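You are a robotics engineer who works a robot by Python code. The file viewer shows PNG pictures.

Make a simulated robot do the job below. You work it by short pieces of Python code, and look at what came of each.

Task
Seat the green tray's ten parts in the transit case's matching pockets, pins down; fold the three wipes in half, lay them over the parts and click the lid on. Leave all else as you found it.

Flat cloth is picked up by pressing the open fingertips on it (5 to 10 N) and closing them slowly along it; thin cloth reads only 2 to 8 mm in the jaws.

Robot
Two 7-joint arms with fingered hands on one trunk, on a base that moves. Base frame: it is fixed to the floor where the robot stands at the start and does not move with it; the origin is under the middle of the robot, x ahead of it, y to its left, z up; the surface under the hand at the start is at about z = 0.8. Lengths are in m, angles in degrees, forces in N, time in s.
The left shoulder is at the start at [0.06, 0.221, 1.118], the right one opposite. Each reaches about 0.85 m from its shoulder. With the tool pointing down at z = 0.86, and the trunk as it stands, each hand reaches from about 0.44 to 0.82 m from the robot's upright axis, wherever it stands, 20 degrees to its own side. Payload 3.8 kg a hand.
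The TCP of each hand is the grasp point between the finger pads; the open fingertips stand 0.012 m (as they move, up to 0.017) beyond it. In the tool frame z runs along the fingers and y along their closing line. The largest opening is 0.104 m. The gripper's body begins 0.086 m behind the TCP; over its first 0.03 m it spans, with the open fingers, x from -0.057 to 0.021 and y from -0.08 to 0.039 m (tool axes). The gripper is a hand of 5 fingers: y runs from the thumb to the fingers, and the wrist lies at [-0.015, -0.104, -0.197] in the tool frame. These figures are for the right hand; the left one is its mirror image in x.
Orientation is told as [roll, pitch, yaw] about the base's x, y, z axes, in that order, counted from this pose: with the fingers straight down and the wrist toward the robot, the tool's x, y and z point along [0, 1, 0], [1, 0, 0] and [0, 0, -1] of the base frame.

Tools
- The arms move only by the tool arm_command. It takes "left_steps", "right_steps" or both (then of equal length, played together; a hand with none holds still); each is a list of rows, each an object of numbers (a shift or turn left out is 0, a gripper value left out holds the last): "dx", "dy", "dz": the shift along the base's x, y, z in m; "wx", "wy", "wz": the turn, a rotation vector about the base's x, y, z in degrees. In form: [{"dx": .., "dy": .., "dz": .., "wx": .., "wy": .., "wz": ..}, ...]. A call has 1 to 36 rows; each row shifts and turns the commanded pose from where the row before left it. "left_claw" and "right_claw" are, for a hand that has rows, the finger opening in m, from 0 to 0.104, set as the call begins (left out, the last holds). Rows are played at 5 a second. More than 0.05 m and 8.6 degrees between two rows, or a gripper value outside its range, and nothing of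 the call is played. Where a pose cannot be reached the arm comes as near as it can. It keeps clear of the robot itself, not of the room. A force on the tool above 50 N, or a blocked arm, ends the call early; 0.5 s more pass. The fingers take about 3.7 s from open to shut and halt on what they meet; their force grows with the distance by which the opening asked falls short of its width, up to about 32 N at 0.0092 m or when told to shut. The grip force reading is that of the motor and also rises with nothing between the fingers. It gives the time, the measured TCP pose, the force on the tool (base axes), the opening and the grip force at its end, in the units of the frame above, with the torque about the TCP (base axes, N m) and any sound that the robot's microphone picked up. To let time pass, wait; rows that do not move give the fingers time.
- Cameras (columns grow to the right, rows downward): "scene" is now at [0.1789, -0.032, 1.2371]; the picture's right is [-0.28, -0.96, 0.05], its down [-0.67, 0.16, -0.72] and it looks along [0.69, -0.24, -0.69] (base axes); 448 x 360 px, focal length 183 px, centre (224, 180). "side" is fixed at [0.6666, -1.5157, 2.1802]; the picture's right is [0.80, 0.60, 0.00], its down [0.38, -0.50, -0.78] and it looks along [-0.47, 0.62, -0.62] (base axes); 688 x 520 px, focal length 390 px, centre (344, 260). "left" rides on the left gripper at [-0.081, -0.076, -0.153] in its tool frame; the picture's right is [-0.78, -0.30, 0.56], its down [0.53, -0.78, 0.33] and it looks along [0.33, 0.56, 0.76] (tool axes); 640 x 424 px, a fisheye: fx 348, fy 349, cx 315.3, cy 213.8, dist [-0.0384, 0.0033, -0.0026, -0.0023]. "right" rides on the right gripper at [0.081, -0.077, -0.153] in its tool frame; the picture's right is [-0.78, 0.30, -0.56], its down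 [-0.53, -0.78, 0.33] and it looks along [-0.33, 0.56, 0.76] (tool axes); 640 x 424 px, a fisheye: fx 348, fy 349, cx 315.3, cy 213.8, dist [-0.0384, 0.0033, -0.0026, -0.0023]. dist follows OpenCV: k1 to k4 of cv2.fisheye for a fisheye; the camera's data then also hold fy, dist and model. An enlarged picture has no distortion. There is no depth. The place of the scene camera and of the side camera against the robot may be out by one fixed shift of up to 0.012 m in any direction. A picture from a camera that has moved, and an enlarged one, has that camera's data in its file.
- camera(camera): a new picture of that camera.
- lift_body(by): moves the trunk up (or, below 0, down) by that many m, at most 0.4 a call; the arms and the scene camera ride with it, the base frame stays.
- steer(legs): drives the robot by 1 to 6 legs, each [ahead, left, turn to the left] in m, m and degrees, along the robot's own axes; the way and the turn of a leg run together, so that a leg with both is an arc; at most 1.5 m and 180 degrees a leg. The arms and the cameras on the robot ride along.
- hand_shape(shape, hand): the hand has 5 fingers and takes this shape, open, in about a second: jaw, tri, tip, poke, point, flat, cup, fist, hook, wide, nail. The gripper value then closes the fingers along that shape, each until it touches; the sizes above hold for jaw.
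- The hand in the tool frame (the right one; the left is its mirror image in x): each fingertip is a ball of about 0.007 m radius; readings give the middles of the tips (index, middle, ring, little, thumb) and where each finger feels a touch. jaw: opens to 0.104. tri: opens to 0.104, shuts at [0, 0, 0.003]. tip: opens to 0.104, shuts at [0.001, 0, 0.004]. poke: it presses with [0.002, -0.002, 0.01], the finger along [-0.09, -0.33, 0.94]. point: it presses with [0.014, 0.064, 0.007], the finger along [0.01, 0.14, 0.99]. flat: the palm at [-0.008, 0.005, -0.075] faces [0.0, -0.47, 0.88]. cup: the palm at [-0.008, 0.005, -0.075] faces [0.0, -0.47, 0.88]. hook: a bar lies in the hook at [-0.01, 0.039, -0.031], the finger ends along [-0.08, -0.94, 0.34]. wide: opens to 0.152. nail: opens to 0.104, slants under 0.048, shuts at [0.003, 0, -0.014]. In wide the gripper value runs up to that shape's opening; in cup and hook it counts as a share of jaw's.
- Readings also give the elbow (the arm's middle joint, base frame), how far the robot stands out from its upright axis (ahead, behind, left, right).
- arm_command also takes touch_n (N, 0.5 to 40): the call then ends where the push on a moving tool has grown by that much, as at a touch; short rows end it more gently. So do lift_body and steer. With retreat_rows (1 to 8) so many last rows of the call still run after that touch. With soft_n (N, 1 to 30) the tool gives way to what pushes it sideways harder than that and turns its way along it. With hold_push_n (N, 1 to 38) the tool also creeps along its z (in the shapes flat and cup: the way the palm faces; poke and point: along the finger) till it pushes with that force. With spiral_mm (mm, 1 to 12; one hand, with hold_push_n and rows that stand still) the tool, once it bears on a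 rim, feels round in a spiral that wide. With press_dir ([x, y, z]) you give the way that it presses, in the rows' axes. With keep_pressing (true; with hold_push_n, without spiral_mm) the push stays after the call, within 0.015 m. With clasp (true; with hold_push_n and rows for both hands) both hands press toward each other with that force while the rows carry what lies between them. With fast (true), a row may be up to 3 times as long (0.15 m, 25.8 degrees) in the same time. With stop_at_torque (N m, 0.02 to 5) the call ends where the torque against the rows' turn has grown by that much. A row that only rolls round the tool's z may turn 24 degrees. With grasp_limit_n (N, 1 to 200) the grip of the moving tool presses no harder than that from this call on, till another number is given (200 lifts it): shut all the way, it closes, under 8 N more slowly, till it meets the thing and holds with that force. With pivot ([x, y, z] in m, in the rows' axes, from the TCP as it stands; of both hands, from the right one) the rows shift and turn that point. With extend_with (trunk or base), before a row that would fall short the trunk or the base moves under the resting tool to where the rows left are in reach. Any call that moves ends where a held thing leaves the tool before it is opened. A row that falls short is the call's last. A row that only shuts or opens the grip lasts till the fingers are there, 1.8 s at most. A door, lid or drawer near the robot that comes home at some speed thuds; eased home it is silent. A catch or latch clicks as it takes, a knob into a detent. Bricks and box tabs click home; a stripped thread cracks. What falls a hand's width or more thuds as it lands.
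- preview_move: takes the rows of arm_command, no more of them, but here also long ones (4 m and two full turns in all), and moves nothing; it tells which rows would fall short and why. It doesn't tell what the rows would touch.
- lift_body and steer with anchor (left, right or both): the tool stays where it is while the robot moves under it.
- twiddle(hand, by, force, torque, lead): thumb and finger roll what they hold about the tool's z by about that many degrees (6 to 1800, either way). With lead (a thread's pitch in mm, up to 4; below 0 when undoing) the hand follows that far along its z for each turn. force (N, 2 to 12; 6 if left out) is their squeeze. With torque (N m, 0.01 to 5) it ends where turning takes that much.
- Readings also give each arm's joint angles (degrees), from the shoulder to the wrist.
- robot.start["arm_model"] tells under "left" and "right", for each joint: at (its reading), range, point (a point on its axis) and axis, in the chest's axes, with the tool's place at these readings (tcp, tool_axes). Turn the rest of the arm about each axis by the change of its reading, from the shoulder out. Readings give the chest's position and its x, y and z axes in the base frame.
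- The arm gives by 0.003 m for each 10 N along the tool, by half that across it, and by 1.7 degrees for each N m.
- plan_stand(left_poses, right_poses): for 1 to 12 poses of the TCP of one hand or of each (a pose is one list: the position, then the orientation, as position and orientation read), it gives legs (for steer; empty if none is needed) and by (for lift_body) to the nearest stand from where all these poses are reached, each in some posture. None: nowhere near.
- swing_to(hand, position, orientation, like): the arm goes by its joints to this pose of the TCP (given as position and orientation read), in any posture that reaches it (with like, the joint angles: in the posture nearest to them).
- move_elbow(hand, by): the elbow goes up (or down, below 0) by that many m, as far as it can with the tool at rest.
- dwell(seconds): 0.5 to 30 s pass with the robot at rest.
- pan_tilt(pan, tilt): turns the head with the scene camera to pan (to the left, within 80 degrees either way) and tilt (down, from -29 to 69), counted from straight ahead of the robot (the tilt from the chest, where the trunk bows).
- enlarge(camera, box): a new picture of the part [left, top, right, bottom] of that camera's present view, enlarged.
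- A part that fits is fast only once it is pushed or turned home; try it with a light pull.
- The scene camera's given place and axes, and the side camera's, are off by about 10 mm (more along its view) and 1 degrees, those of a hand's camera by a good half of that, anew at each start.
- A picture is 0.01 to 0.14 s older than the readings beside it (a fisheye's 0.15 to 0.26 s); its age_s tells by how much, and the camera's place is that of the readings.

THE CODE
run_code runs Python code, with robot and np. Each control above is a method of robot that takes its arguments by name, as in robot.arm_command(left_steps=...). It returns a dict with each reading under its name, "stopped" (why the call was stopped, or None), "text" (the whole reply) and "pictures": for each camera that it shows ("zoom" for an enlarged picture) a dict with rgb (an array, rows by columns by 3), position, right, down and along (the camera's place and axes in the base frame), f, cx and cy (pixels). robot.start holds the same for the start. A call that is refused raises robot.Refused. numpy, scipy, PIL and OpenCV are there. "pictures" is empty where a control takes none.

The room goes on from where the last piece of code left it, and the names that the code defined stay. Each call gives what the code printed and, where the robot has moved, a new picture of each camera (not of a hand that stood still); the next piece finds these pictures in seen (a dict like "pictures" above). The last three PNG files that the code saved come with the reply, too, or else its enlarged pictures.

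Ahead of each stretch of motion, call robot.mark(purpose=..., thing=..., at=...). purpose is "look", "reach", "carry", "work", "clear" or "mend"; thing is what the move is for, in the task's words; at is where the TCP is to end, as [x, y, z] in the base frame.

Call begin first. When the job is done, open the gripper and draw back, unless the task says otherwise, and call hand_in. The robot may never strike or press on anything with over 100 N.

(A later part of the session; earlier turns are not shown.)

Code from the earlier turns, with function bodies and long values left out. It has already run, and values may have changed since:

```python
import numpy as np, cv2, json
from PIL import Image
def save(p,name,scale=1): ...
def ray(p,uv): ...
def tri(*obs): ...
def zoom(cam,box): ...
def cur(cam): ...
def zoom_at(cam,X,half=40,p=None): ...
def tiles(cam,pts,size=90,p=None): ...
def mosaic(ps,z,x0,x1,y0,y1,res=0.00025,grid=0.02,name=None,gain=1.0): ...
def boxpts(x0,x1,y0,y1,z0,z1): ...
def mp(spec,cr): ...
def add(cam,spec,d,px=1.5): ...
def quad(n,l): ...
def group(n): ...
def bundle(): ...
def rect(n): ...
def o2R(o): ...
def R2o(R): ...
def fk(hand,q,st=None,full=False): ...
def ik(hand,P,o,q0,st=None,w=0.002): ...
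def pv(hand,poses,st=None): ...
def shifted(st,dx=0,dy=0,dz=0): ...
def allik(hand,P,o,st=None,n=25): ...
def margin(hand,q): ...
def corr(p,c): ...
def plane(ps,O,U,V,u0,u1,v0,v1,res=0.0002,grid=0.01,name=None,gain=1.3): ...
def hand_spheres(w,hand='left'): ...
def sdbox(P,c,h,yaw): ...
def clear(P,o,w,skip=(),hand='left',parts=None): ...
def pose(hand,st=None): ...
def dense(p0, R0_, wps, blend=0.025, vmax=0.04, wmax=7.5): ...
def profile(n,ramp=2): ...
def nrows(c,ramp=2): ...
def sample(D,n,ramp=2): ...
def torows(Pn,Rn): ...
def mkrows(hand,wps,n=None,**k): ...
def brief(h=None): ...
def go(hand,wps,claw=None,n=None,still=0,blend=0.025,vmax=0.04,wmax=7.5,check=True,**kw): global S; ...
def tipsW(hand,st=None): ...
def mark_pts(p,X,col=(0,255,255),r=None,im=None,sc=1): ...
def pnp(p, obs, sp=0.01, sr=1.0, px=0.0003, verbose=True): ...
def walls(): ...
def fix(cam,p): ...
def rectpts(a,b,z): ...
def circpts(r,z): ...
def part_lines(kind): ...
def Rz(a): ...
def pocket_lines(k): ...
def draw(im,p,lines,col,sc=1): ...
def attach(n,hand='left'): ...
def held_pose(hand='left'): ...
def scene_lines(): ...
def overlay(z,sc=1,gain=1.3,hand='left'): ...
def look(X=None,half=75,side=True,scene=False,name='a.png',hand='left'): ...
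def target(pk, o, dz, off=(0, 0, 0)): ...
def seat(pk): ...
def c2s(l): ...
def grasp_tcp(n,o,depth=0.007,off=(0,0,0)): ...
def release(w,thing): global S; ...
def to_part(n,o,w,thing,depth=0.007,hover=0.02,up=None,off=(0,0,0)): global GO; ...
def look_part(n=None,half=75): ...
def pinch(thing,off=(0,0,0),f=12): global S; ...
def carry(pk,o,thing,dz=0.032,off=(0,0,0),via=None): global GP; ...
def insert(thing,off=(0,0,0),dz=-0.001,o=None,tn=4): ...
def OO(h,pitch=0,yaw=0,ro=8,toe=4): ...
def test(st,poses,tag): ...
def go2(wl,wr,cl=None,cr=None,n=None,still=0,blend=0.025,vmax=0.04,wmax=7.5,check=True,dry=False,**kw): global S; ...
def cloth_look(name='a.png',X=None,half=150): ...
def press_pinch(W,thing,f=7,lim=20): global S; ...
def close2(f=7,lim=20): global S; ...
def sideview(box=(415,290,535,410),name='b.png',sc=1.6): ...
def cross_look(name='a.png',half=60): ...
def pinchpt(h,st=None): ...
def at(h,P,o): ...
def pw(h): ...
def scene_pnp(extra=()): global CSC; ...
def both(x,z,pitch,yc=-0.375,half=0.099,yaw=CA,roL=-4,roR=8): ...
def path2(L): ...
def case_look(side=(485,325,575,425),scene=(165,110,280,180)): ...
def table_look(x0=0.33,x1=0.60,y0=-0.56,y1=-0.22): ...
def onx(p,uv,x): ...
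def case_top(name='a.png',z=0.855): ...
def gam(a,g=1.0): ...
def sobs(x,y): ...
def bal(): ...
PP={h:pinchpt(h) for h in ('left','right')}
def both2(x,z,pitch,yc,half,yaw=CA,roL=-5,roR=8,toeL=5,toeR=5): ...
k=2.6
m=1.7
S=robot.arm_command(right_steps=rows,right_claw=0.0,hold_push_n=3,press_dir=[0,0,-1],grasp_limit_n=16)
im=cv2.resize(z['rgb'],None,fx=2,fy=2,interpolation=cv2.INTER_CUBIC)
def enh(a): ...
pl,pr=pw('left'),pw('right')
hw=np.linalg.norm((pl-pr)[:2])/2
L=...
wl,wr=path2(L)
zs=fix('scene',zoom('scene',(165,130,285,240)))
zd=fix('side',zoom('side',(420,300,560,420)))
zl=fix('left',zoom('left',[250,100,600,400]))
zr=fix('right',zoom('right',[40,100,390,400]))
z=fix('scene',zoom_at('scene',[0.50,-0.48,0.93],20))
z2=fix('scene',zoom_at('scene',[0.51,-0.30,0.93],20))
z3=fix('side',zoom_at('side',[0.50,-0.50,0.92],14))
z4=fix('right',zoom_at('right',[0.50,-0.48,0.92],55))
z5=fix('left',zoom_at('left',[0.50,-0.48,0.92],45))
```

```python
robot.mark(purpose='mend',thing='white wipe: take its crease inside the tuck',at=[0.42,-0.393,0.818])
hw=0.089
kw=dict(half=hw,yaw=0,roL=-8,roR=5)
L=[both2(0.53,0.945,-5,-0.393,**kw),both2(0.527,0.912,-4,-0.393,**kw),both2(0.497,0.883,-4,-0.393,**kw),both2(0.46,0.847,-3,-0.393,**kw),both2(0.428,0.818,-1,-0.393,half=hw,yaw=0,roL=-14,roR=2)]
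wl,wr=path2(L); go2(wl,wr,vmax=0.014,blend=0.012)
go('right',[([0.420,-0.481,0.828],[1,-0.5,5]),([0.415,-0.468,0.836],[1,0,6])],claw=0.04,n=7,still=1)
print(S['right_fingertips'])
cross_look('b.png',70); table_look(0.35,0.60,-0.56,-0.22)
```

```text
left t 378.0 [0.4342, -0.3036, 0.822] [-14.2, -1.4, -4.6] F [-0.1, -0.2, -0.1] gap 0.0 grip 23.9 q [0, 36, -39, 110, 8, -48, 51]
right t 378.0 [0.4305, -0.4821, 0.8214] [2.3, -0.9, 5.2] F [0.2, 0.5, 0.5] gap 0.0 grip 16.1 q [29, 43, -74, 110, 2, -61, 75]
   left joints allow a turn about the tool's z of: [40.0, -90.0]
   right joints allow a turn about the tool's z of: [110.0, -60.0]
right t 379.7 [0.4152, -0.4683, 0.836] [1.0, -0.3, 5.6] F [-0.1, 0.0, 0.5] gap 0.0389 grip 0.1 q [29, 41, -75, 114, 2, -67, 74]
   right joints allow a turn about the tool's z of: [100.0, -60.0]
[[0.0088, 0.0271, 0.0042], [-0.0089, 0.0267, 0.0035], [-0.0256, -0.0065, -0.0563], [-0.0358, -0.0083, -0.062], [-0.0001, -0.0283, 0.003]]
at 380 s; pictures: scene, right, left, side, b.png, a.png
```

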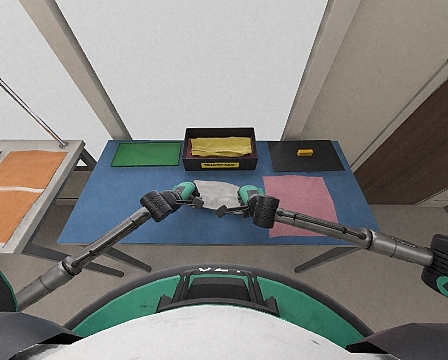

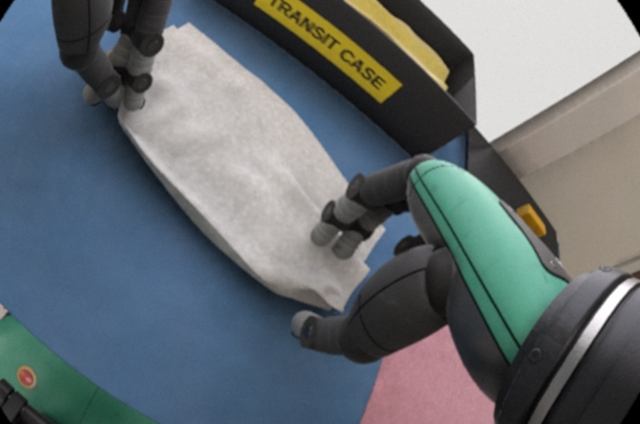

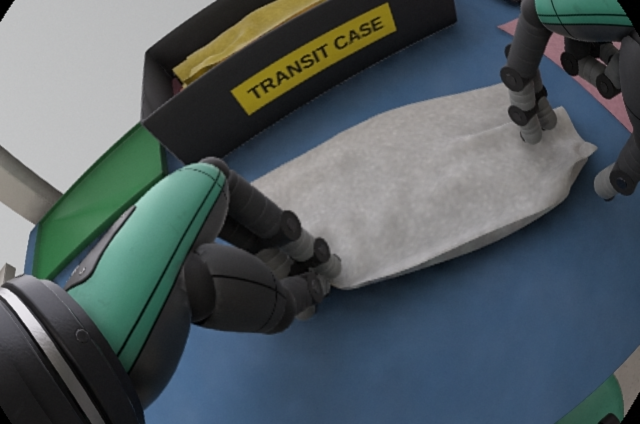

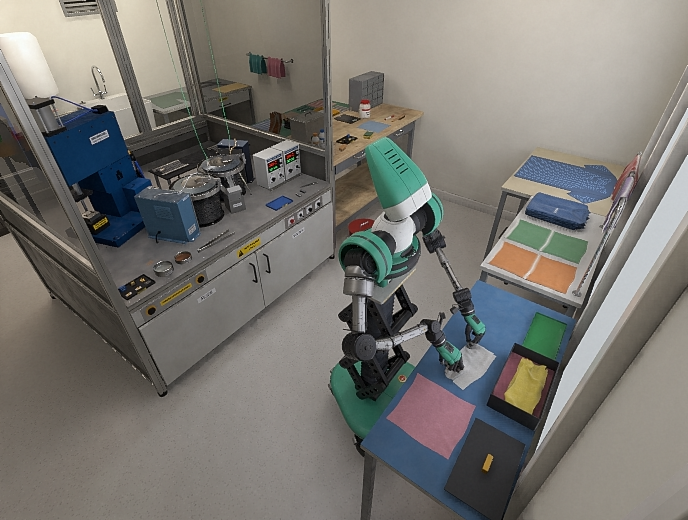

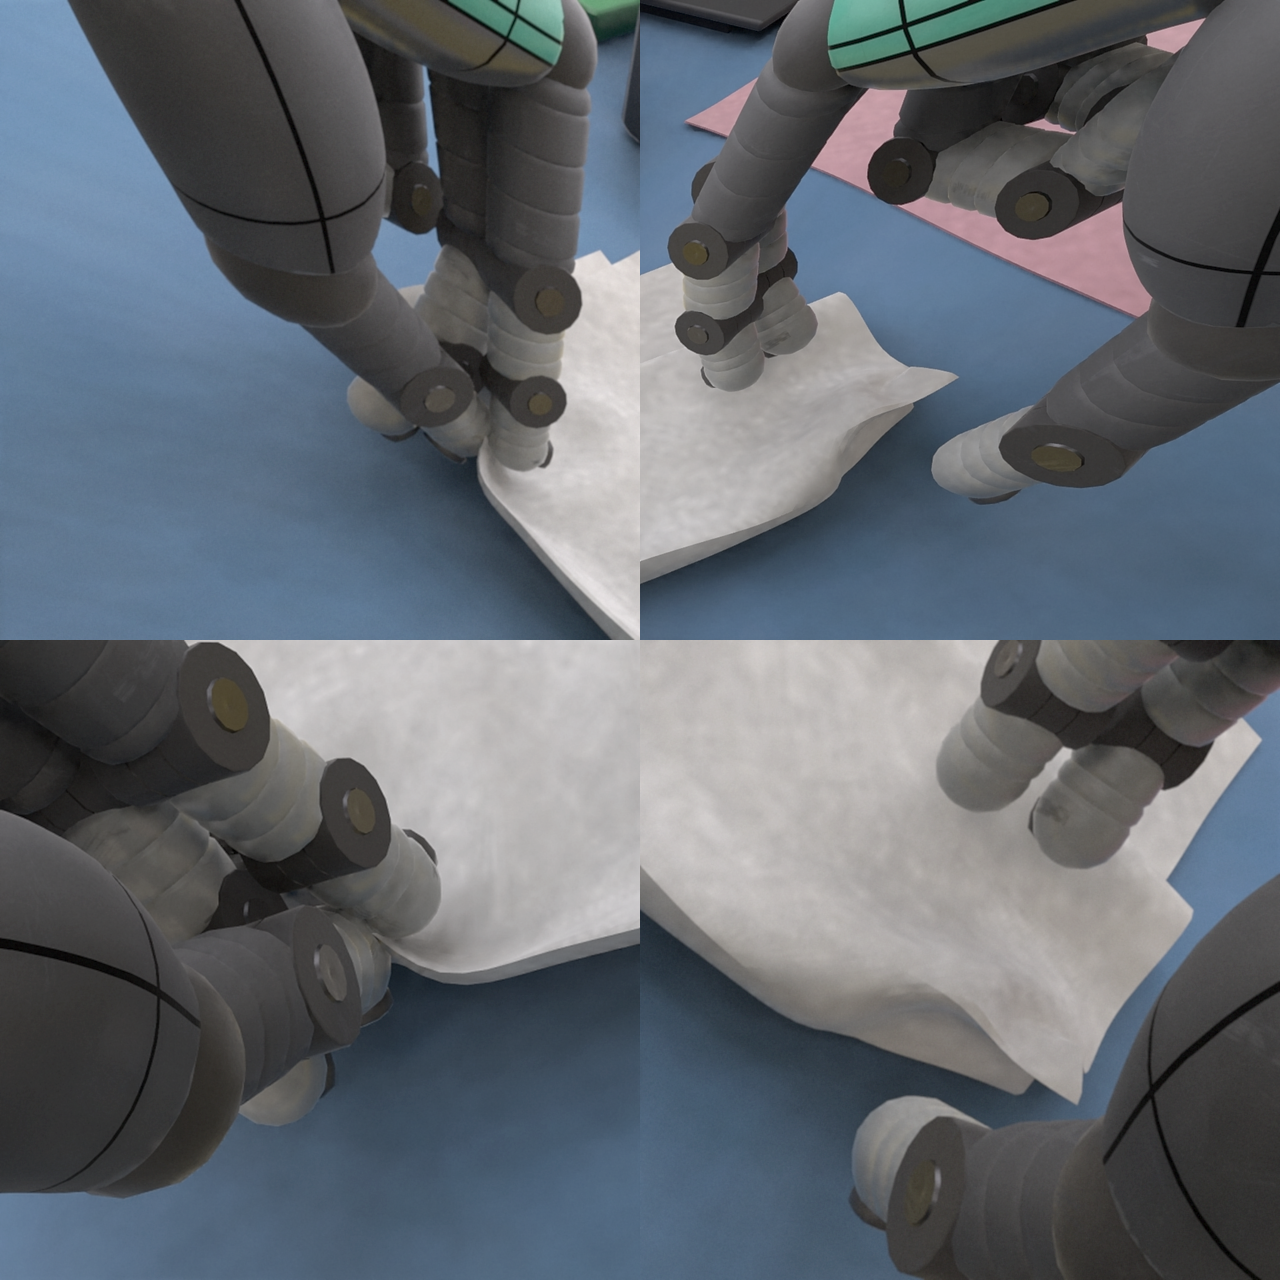

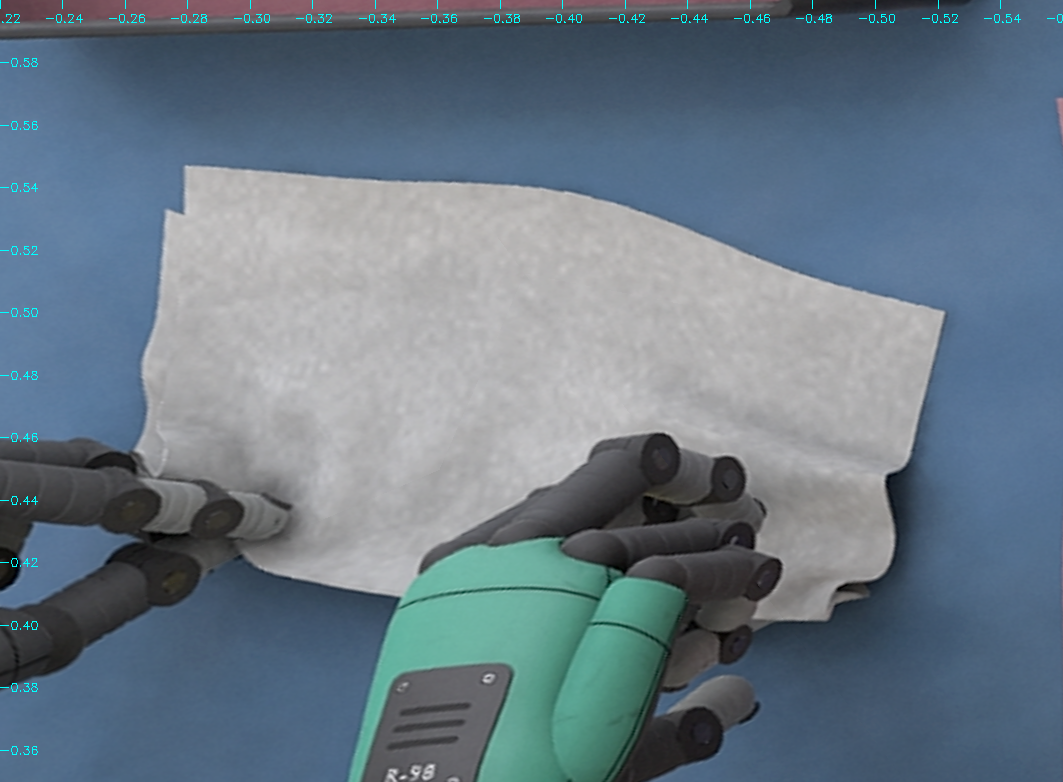

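```python
PR=pose('right')[0]
zLR=fix('left',zoom_at('left',PR,70)); zRf=fix('right',zoom_at('right',PR,70))
res={}
for n,(a,b) in {'toplobe end':((958,377),(1078,1104)),'botlobe end':((913,405),(1022,1094)),'merge':((836,486),(822,1029)),'wave':((862,425),(915,985)),'thumb':((965,463),(908,1150)),'index':((733,360),(980,768))}.items():
    res[n]=tri((zLR,(a[0]-640,a[1])),(zRf,(b[0]-640,b[1]-640)))[0]
tw=tipsW('right'); bias=((tw[0]-res['index'])+(tw[4]-res['thumb']))/2; print(bias)
for n in res: print(n,(res[n]+bias).round(4))
def onz(p,uv,z):
    d=ray(p,uv); o=np.array(p['position']); return o+d*(z-o[2])/d[2]
for uv in [(700,555),(760,528),(800,508)]: print('crease front',(onz(zLR,(uv[0]-640,uv[1]),0.806)).round(4))
T=[fix('scene',p) for p in tiles('scene',boxpts(0.35,0.58,-0.56,-0.22,0.8,0.81),60)]
mosaic(T,0.808,0.35,0.58,-0.56,-0.22,0.0003,0.02,'a.png',gain=1.0);
```

```text
[ 0.0054  0.0017 -0.0001]
toplobe end [ 0.4089 -0.4944  0.8256]
botlobe end [ 0.4129 -0.4939  0.8107]
merge [ 0.4023 -0.4599  0.8138]
wave [ 0.4053 -0.4609  0.8357]
thumb [ 0.3874 -0.4698  0.8329]
index [ 0.441  -0.4581  0.832 ]
crease front [ 0.4032 -0.4279  0.806 ]
crease front [ 0.4019 -0.4457  0.806 ]
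crease front [ 0.4016 -0.4577  0.806 ]
at 380 s; pictures: a.png
```

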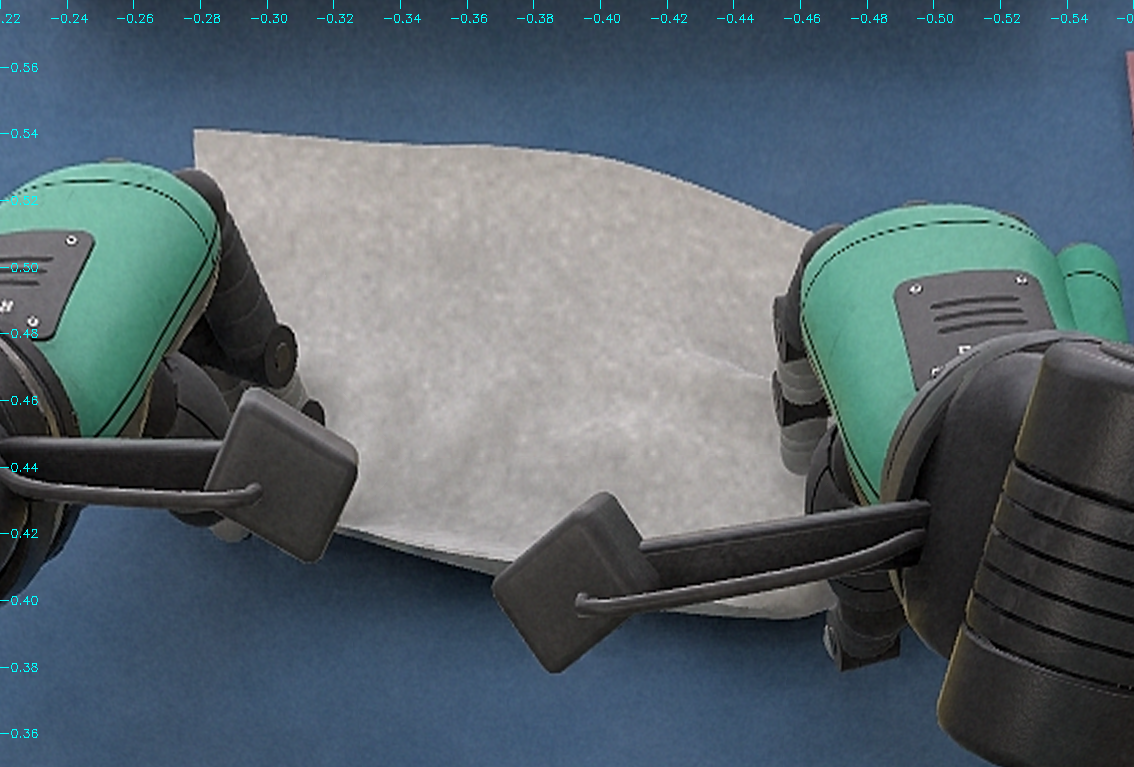

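```python
robot.mark(purpose='reach',thing='white wipe, its crease inside the tuck',at=[0.407,-0.44,0.815])
pl=pw('left')
go2([at('left',pl+[0,0,0.002],[-23,-1,-6])],[([0.407,-0.44,0.828],[1,-1,6])],cr=0.029,n=5)
rows=mkrows('right',[([0.407,-0.44,0.816],[1,-1,6])],n=3)[0]+[{'dx':0.}]*3
S=robot.arm_command(right_steps=rows,hold_push_n=3.5,press_dir=[0,0,-1]); brief('right'); bal()
cross_look('b.png',60); table_look(0.35,0.60,-0.56,-0.22)
```

```text
left t 381.2 [0.4343, -0.3041, 0.8235] [-22.9, -1.1, -6.0] F [-0.2, 0.5, -0.1] gap 0.0 grip 24.0 q [0, 40, -38, 108, 21, -38, 48]
right t 381.2 [0.4066, -0.4399, 0.8282] [1.0, -0.8, 6.2] F [-0.3, -0.1, 1.0] gap 0.0288 grip 0.0 q [28, 37, -76, 111, -2, -69, 75]
   left joints allow a turn about the tool's z of: [30.0, -120.0]
   right joints allow a turn about the tool's z of: [90.0, -70.0]
right t 382.6 [0.4067, -0.4395, 0.8139] [1.0, -1.2, 6.2] F [-0.2, 0.1, 1.6] gap 0.0288 grip 0.2 q [26, 36, -76, 109, -4, -67, 76]
   right joints allow a turn about the tool's z of: [100.0, -60.0]
left Fz 0.0 Fx -0.1 rx 0.0222 finger share 11.02 tips [[-0.0103, 0.0052, 0.0051], [0.0113, -0.0119, -0.0034], [0.0001, -0.0029, 0.0024]]
right Fz 1.5 Fx -0.2 rx 0.0081 finger share 0.72 tips [[0.0086, 0.0208, 0.0043], [-0.0083, 0.0207, 0.004], [0.0, -0.0212, 0.0033]]
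at 383 s; pictures: scene, right, left, side, b.png, a.png
```

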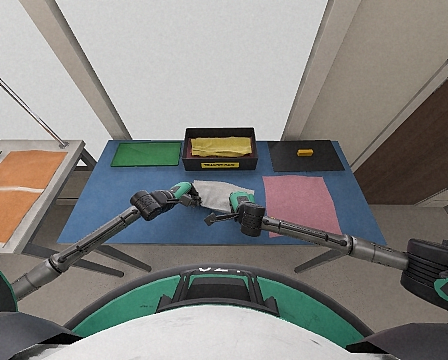

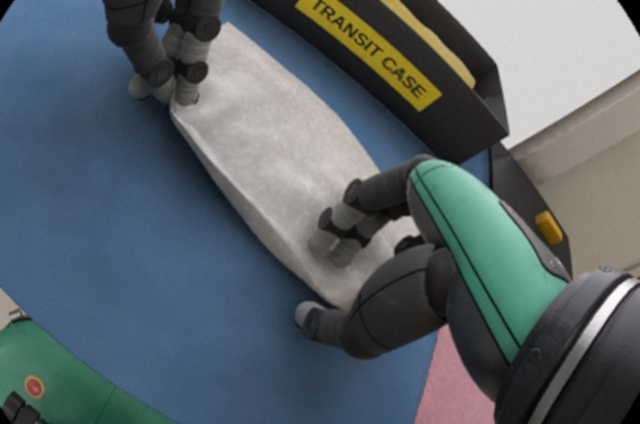

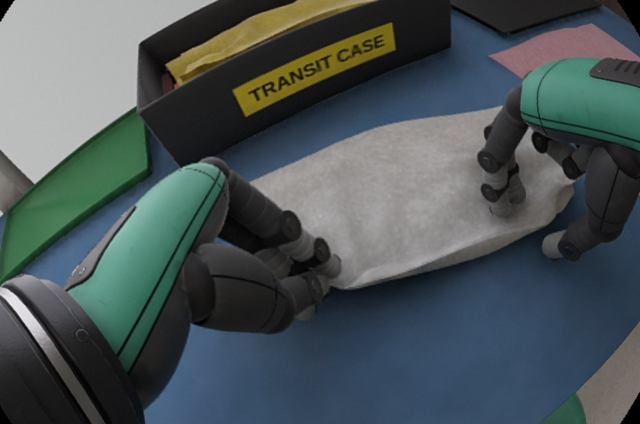

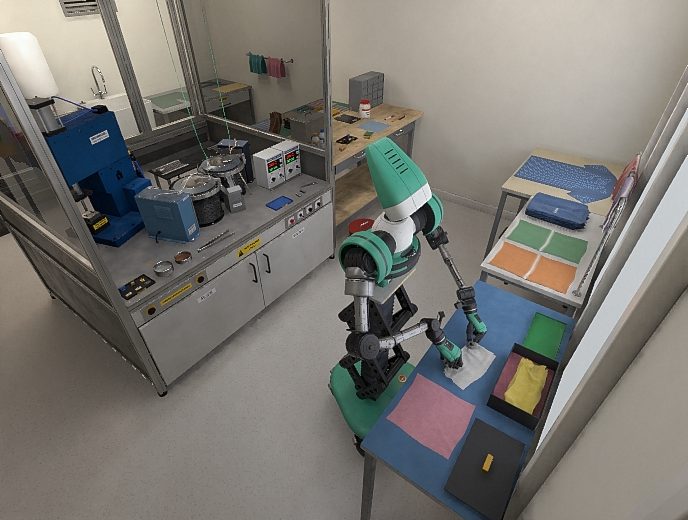

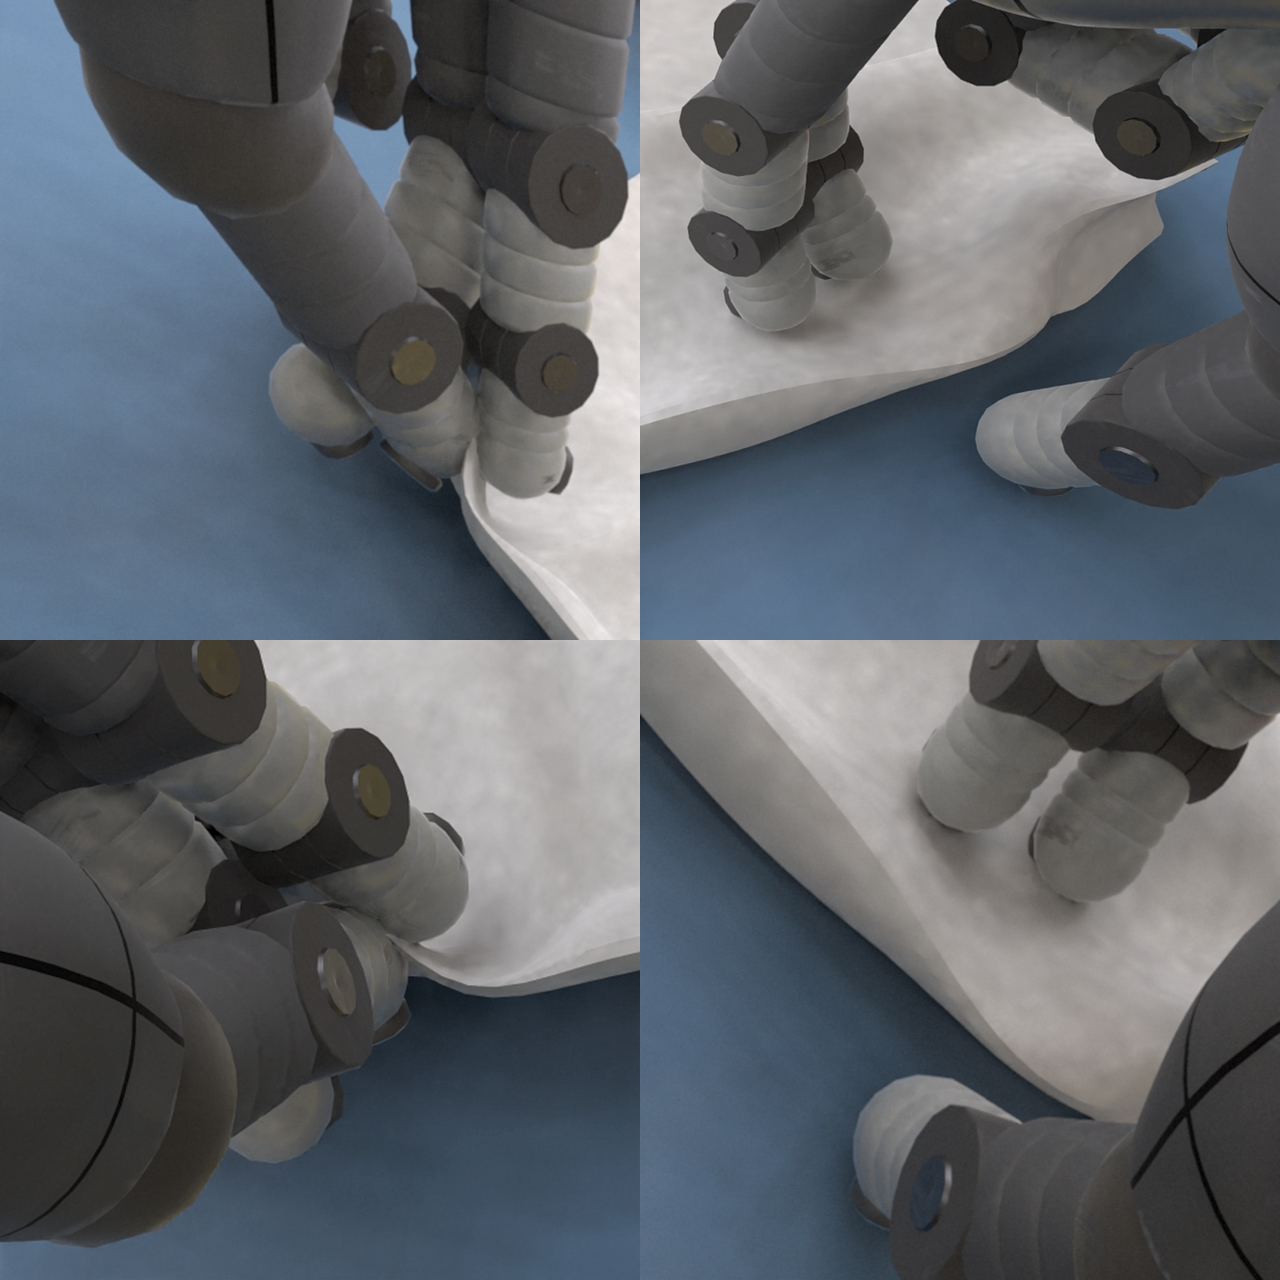

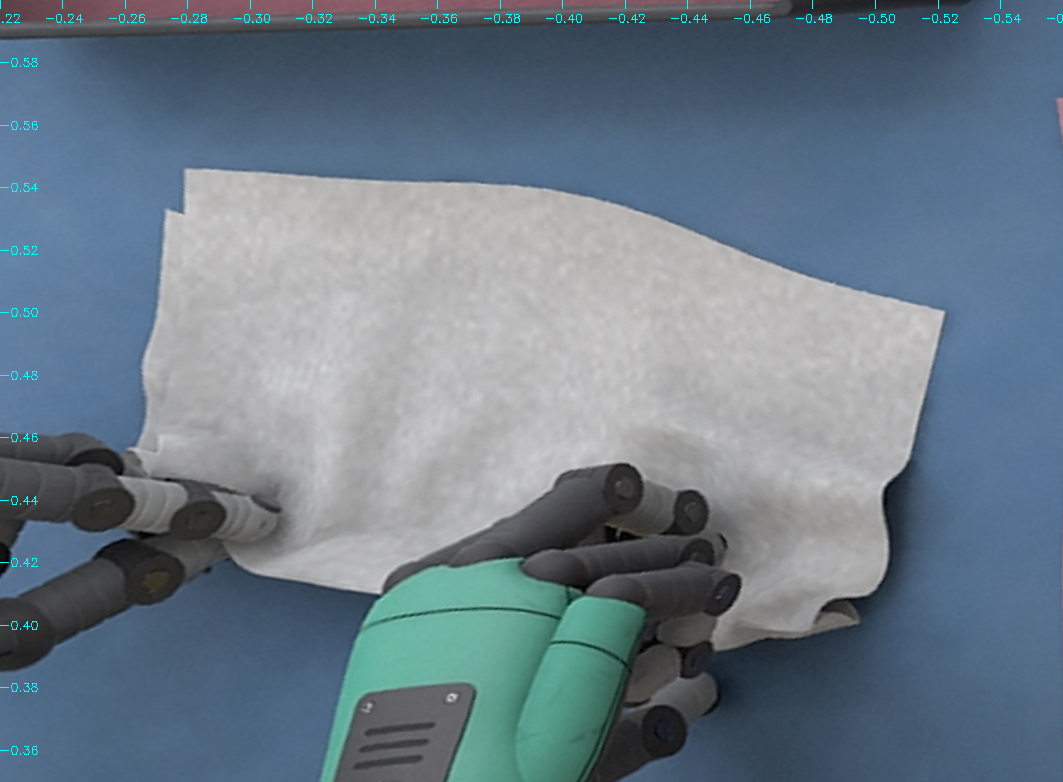

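```python
robot.mark(purpose='work',thing='pinch the crease of the white wipe',at=[0.421,-0.438,0.816])
rows=[{'dx':0.0028,'dy':0.0003}]*5+[{'dx':0.}]*3
S=robot.arm_command(right_steps=rows,right_claw=0.0,hold_push_n=2,press_dir=[0,0,-1],grasp_limit_n=16); brief('right'); bal()
cross_look('b.png',55); table_look(0.35,0.60,-0.56,-0.22)
```

```text
right t 384.9 [0.4209, -0.4385, 0.8151] [0.9, -1.2, 6.2] F [0.1, 0.3, 2.5] gap 0.0 grip 16.0 q [28, 35, -75, 107, -2, -66, 74]
   right joints allow a turn about the tool's z of: [100.0, -60.0]
left Fz -0.1 Fx 0.1 rx -0.0422 finger share -14.24 tips [[-0.0103, 0.0052, 0.0051], [0.0113, -0.0119, -0.0034], [0.0001, -0.0029, 0.0024]]
right Fz 2.4 Fx 0.1 rx 0.0037 finger share 1.09 tips [[0.0105, 0.0024, 0.0042], [-0.0065, 0.0025, 0.0043], [0.0, -0.0092, 0.0043]]
at 385 s; pictures: scene, right, side, b.png, a.png
```

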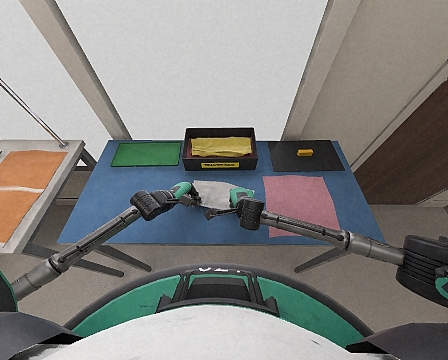

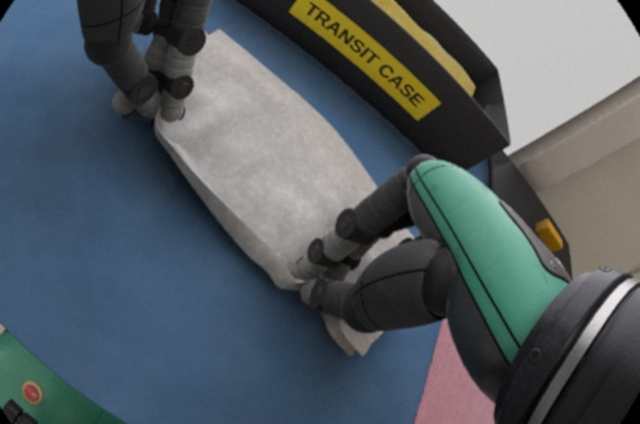

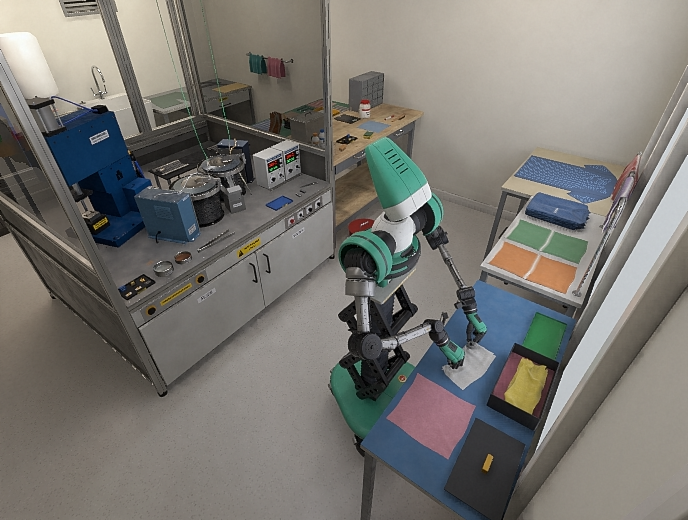

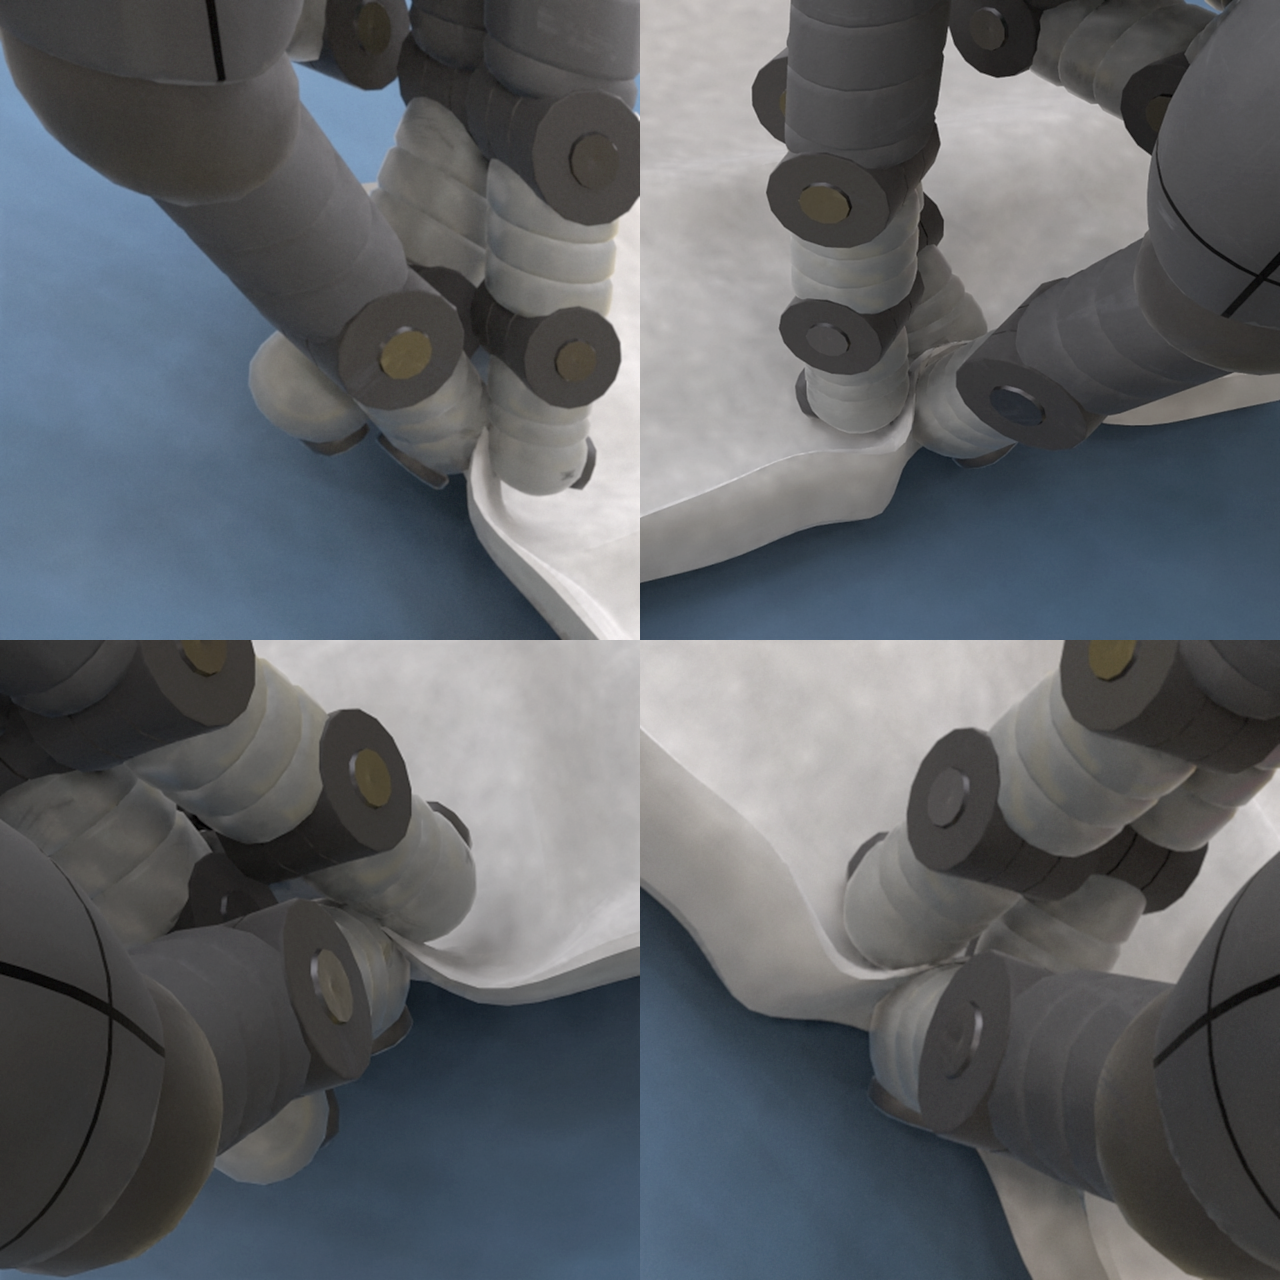

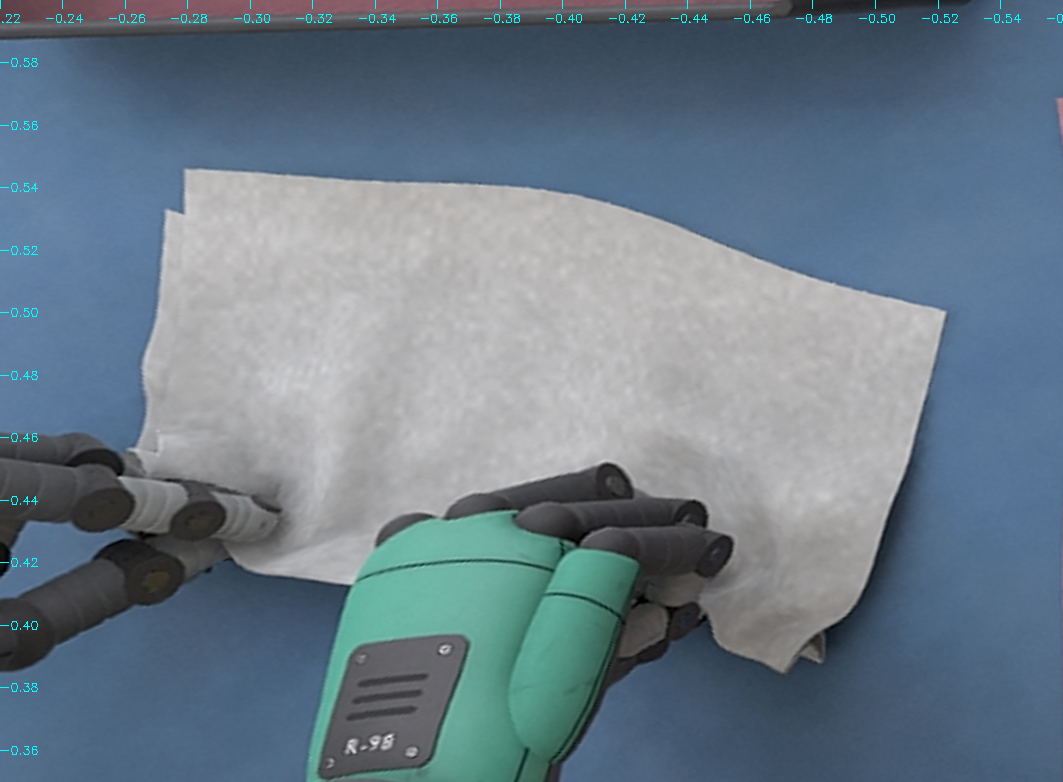

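```python
PP['right']=pinchpt('right'); pl,pr=pw('left'),pw('right'); hw=np.linalg.norm((pl-pr)[:2])/2+0.0015; print(pl,pr,hw); yc=(pl[1]+pr[1])/2
robot.mark(purpose='carry',thing='folded white wipe to the transit case',at=[0.51,-0.375,0.99])
L=[both2(0.43,0.85,-1,yc,hw-0.001,yaw=-4,roL=-20,roR=4,toeL=2,toeR=10),both2(0.46,0.92,-3,yc,hw,yaw=-1,roL=-15,roR=9,toeL=5,toeR=7),both2(0.51,0.99,-5,yc,hw,roL=-12,roR=12,toeL=6,toeR=6)]
wl,wr=path2(L); go2(wl,wr,vmax=0.016)
case_look(side=(420,300,560,420),scene=(165,120,285,230))
zs=fix('scene',zoom('scene',(165,120,285,230))); zd=fix('side',zoom('side',(420,300,560,420)))
zl=fix('left',zoom('left',[250,100,600,400])); zr=fix('right',zoom('right',[40,100,390,400]))
print(S['left_fingertips'],S['right_fingertips'])
```

```text
[ 0.4281 -0.3049  0.8201] [ 0.4175 -0.4378  0.8108] 0.06815531124013927
left t 388.3 [0.5141, -0.3023, 0.9939] [-12.4, -4.4, -4.8] F [-0.2, 0.5, -0.3] gap 0.0 grip 24.2 q [21, 37, -35, 119, 24, -71, 47]
right t 388.3 [0.5148, -0.4408, 0.9936] [11.9, -4.8, 7.4] F [0.2, 0.1, 0.5] gap 0.0 grip 16.0 q [42, 41, -60, 116, 26, -67, 63]
   left joints allow a turn about the tool's z of: [210.0, -60.0]
   right joints allow a turn about the tool's z of: [120.0, -210.0]
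[[-0.0103, 0.0052, 0.0051], [0.0113, -0.0119, -0.0034], [0.0243, -0.0054, -0.0646], [0.0373, -0.0064, -0.0695], [0.0001, -0.0029, 0.0024]] [[0.0105, 0.0024, 0.0042], [-0.0072, 0.0032, 0.004], [-0.0253, -0.0045, -0.0664], [-0.0374, -0.0057, -0.0708], [0.0, -0.0092, 0.0043]]
at 389 s; pictures: scene, right, left, side, a.png, b.png, c.png
```

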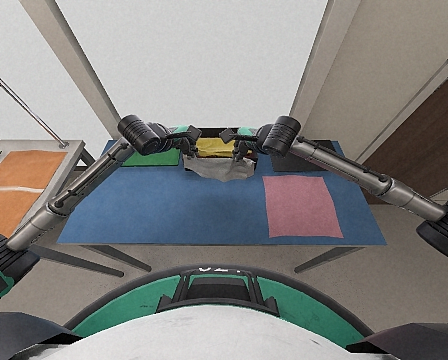

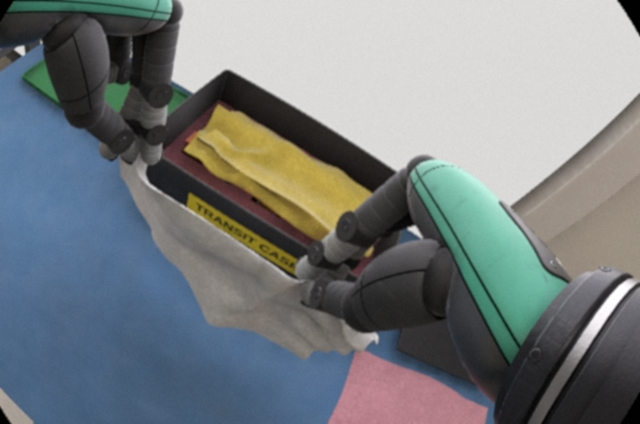

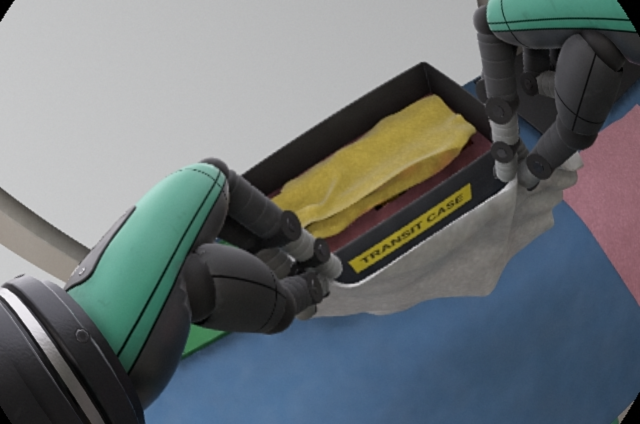

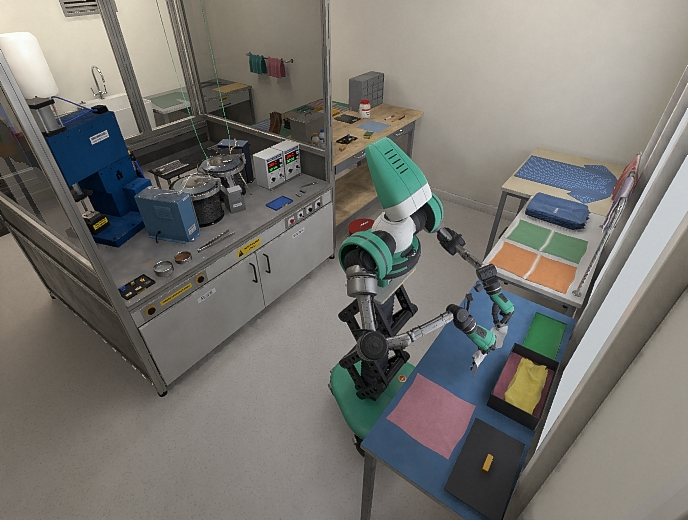

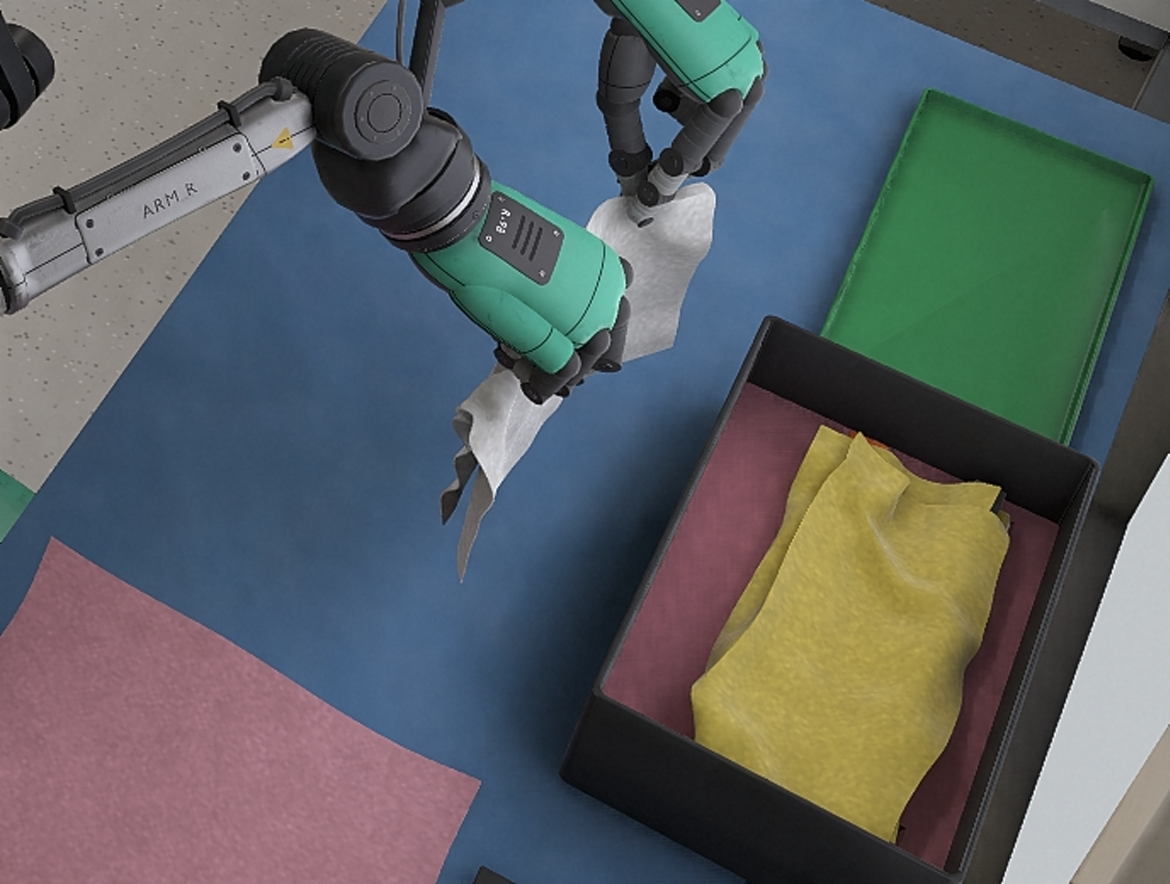

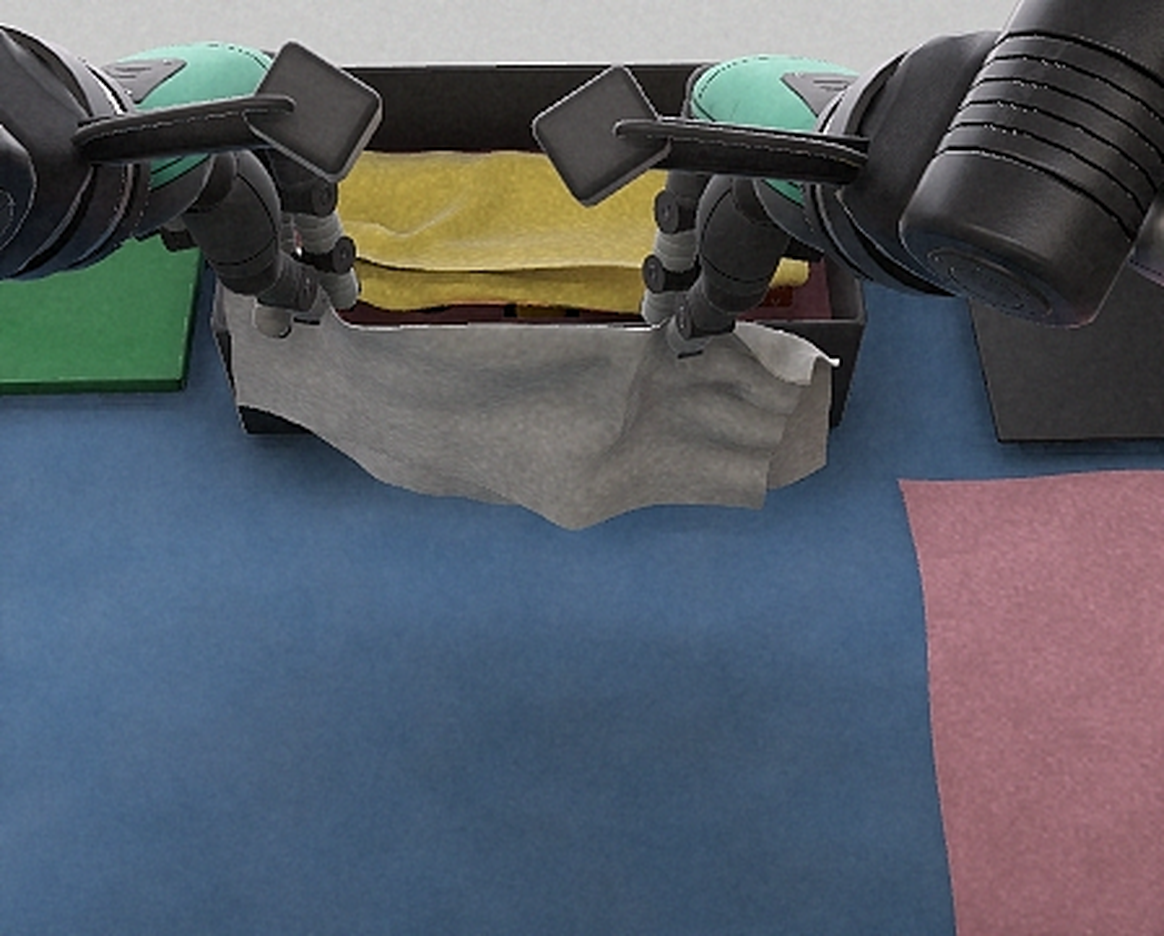

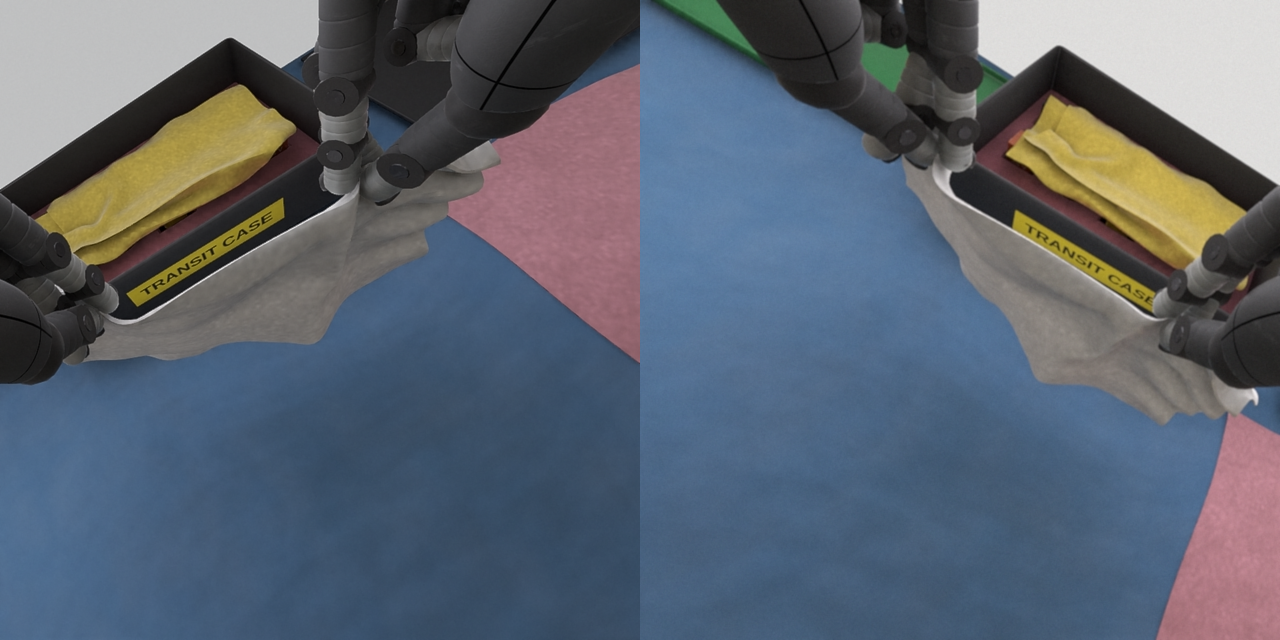

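```python
print('right near',tri((zs,(764/k,509/k)),(zd,(444/m,524/m)),(zl,(428,251)),(zr,(526,424))))
print('right far',tri((zs,(826/k,464/k)),(zd,(461/m,583/m))))
print('right top',tri((zs,(838/k,360/k)),(zr,(618,395)),(zl,(499,160))))
print('left',tri((zs,(238/k,406/k)),(zl,(72,363))),tri((zs,(238/k,406/k)),(zd,(672/m,347/m))))
print('near flare',tri((zs,(577/k,529/k)),(zl,(320,343)),(zr,(400,380))))
```

```text
right near (array([ 0.4973, -0.4831,  0.8832]), array([0.0048, 0.0025, 0.0048, 0.0004]))
right far (array([ 0.5207, -0.5084,  0.8787]), array([0.0003, 0.0003]))
right top (array([ 0.4972, -0.4954,  0.9721]), array([0.0027, 0.0042, 0.0053]))
left (array([ 0.5526, -0.2485,  0.8743]), array([0.001, 0.001])) (array([ 0.5578, -0.2527,  0.8546]), array([0.0106, 0.0106]))
near flare (array([ 0.4794, -0.4008,  0.8882]), array([0.001 , 0.0015, 0.0019]))
at 389 s; pictures: none, as the robot has not moved
```

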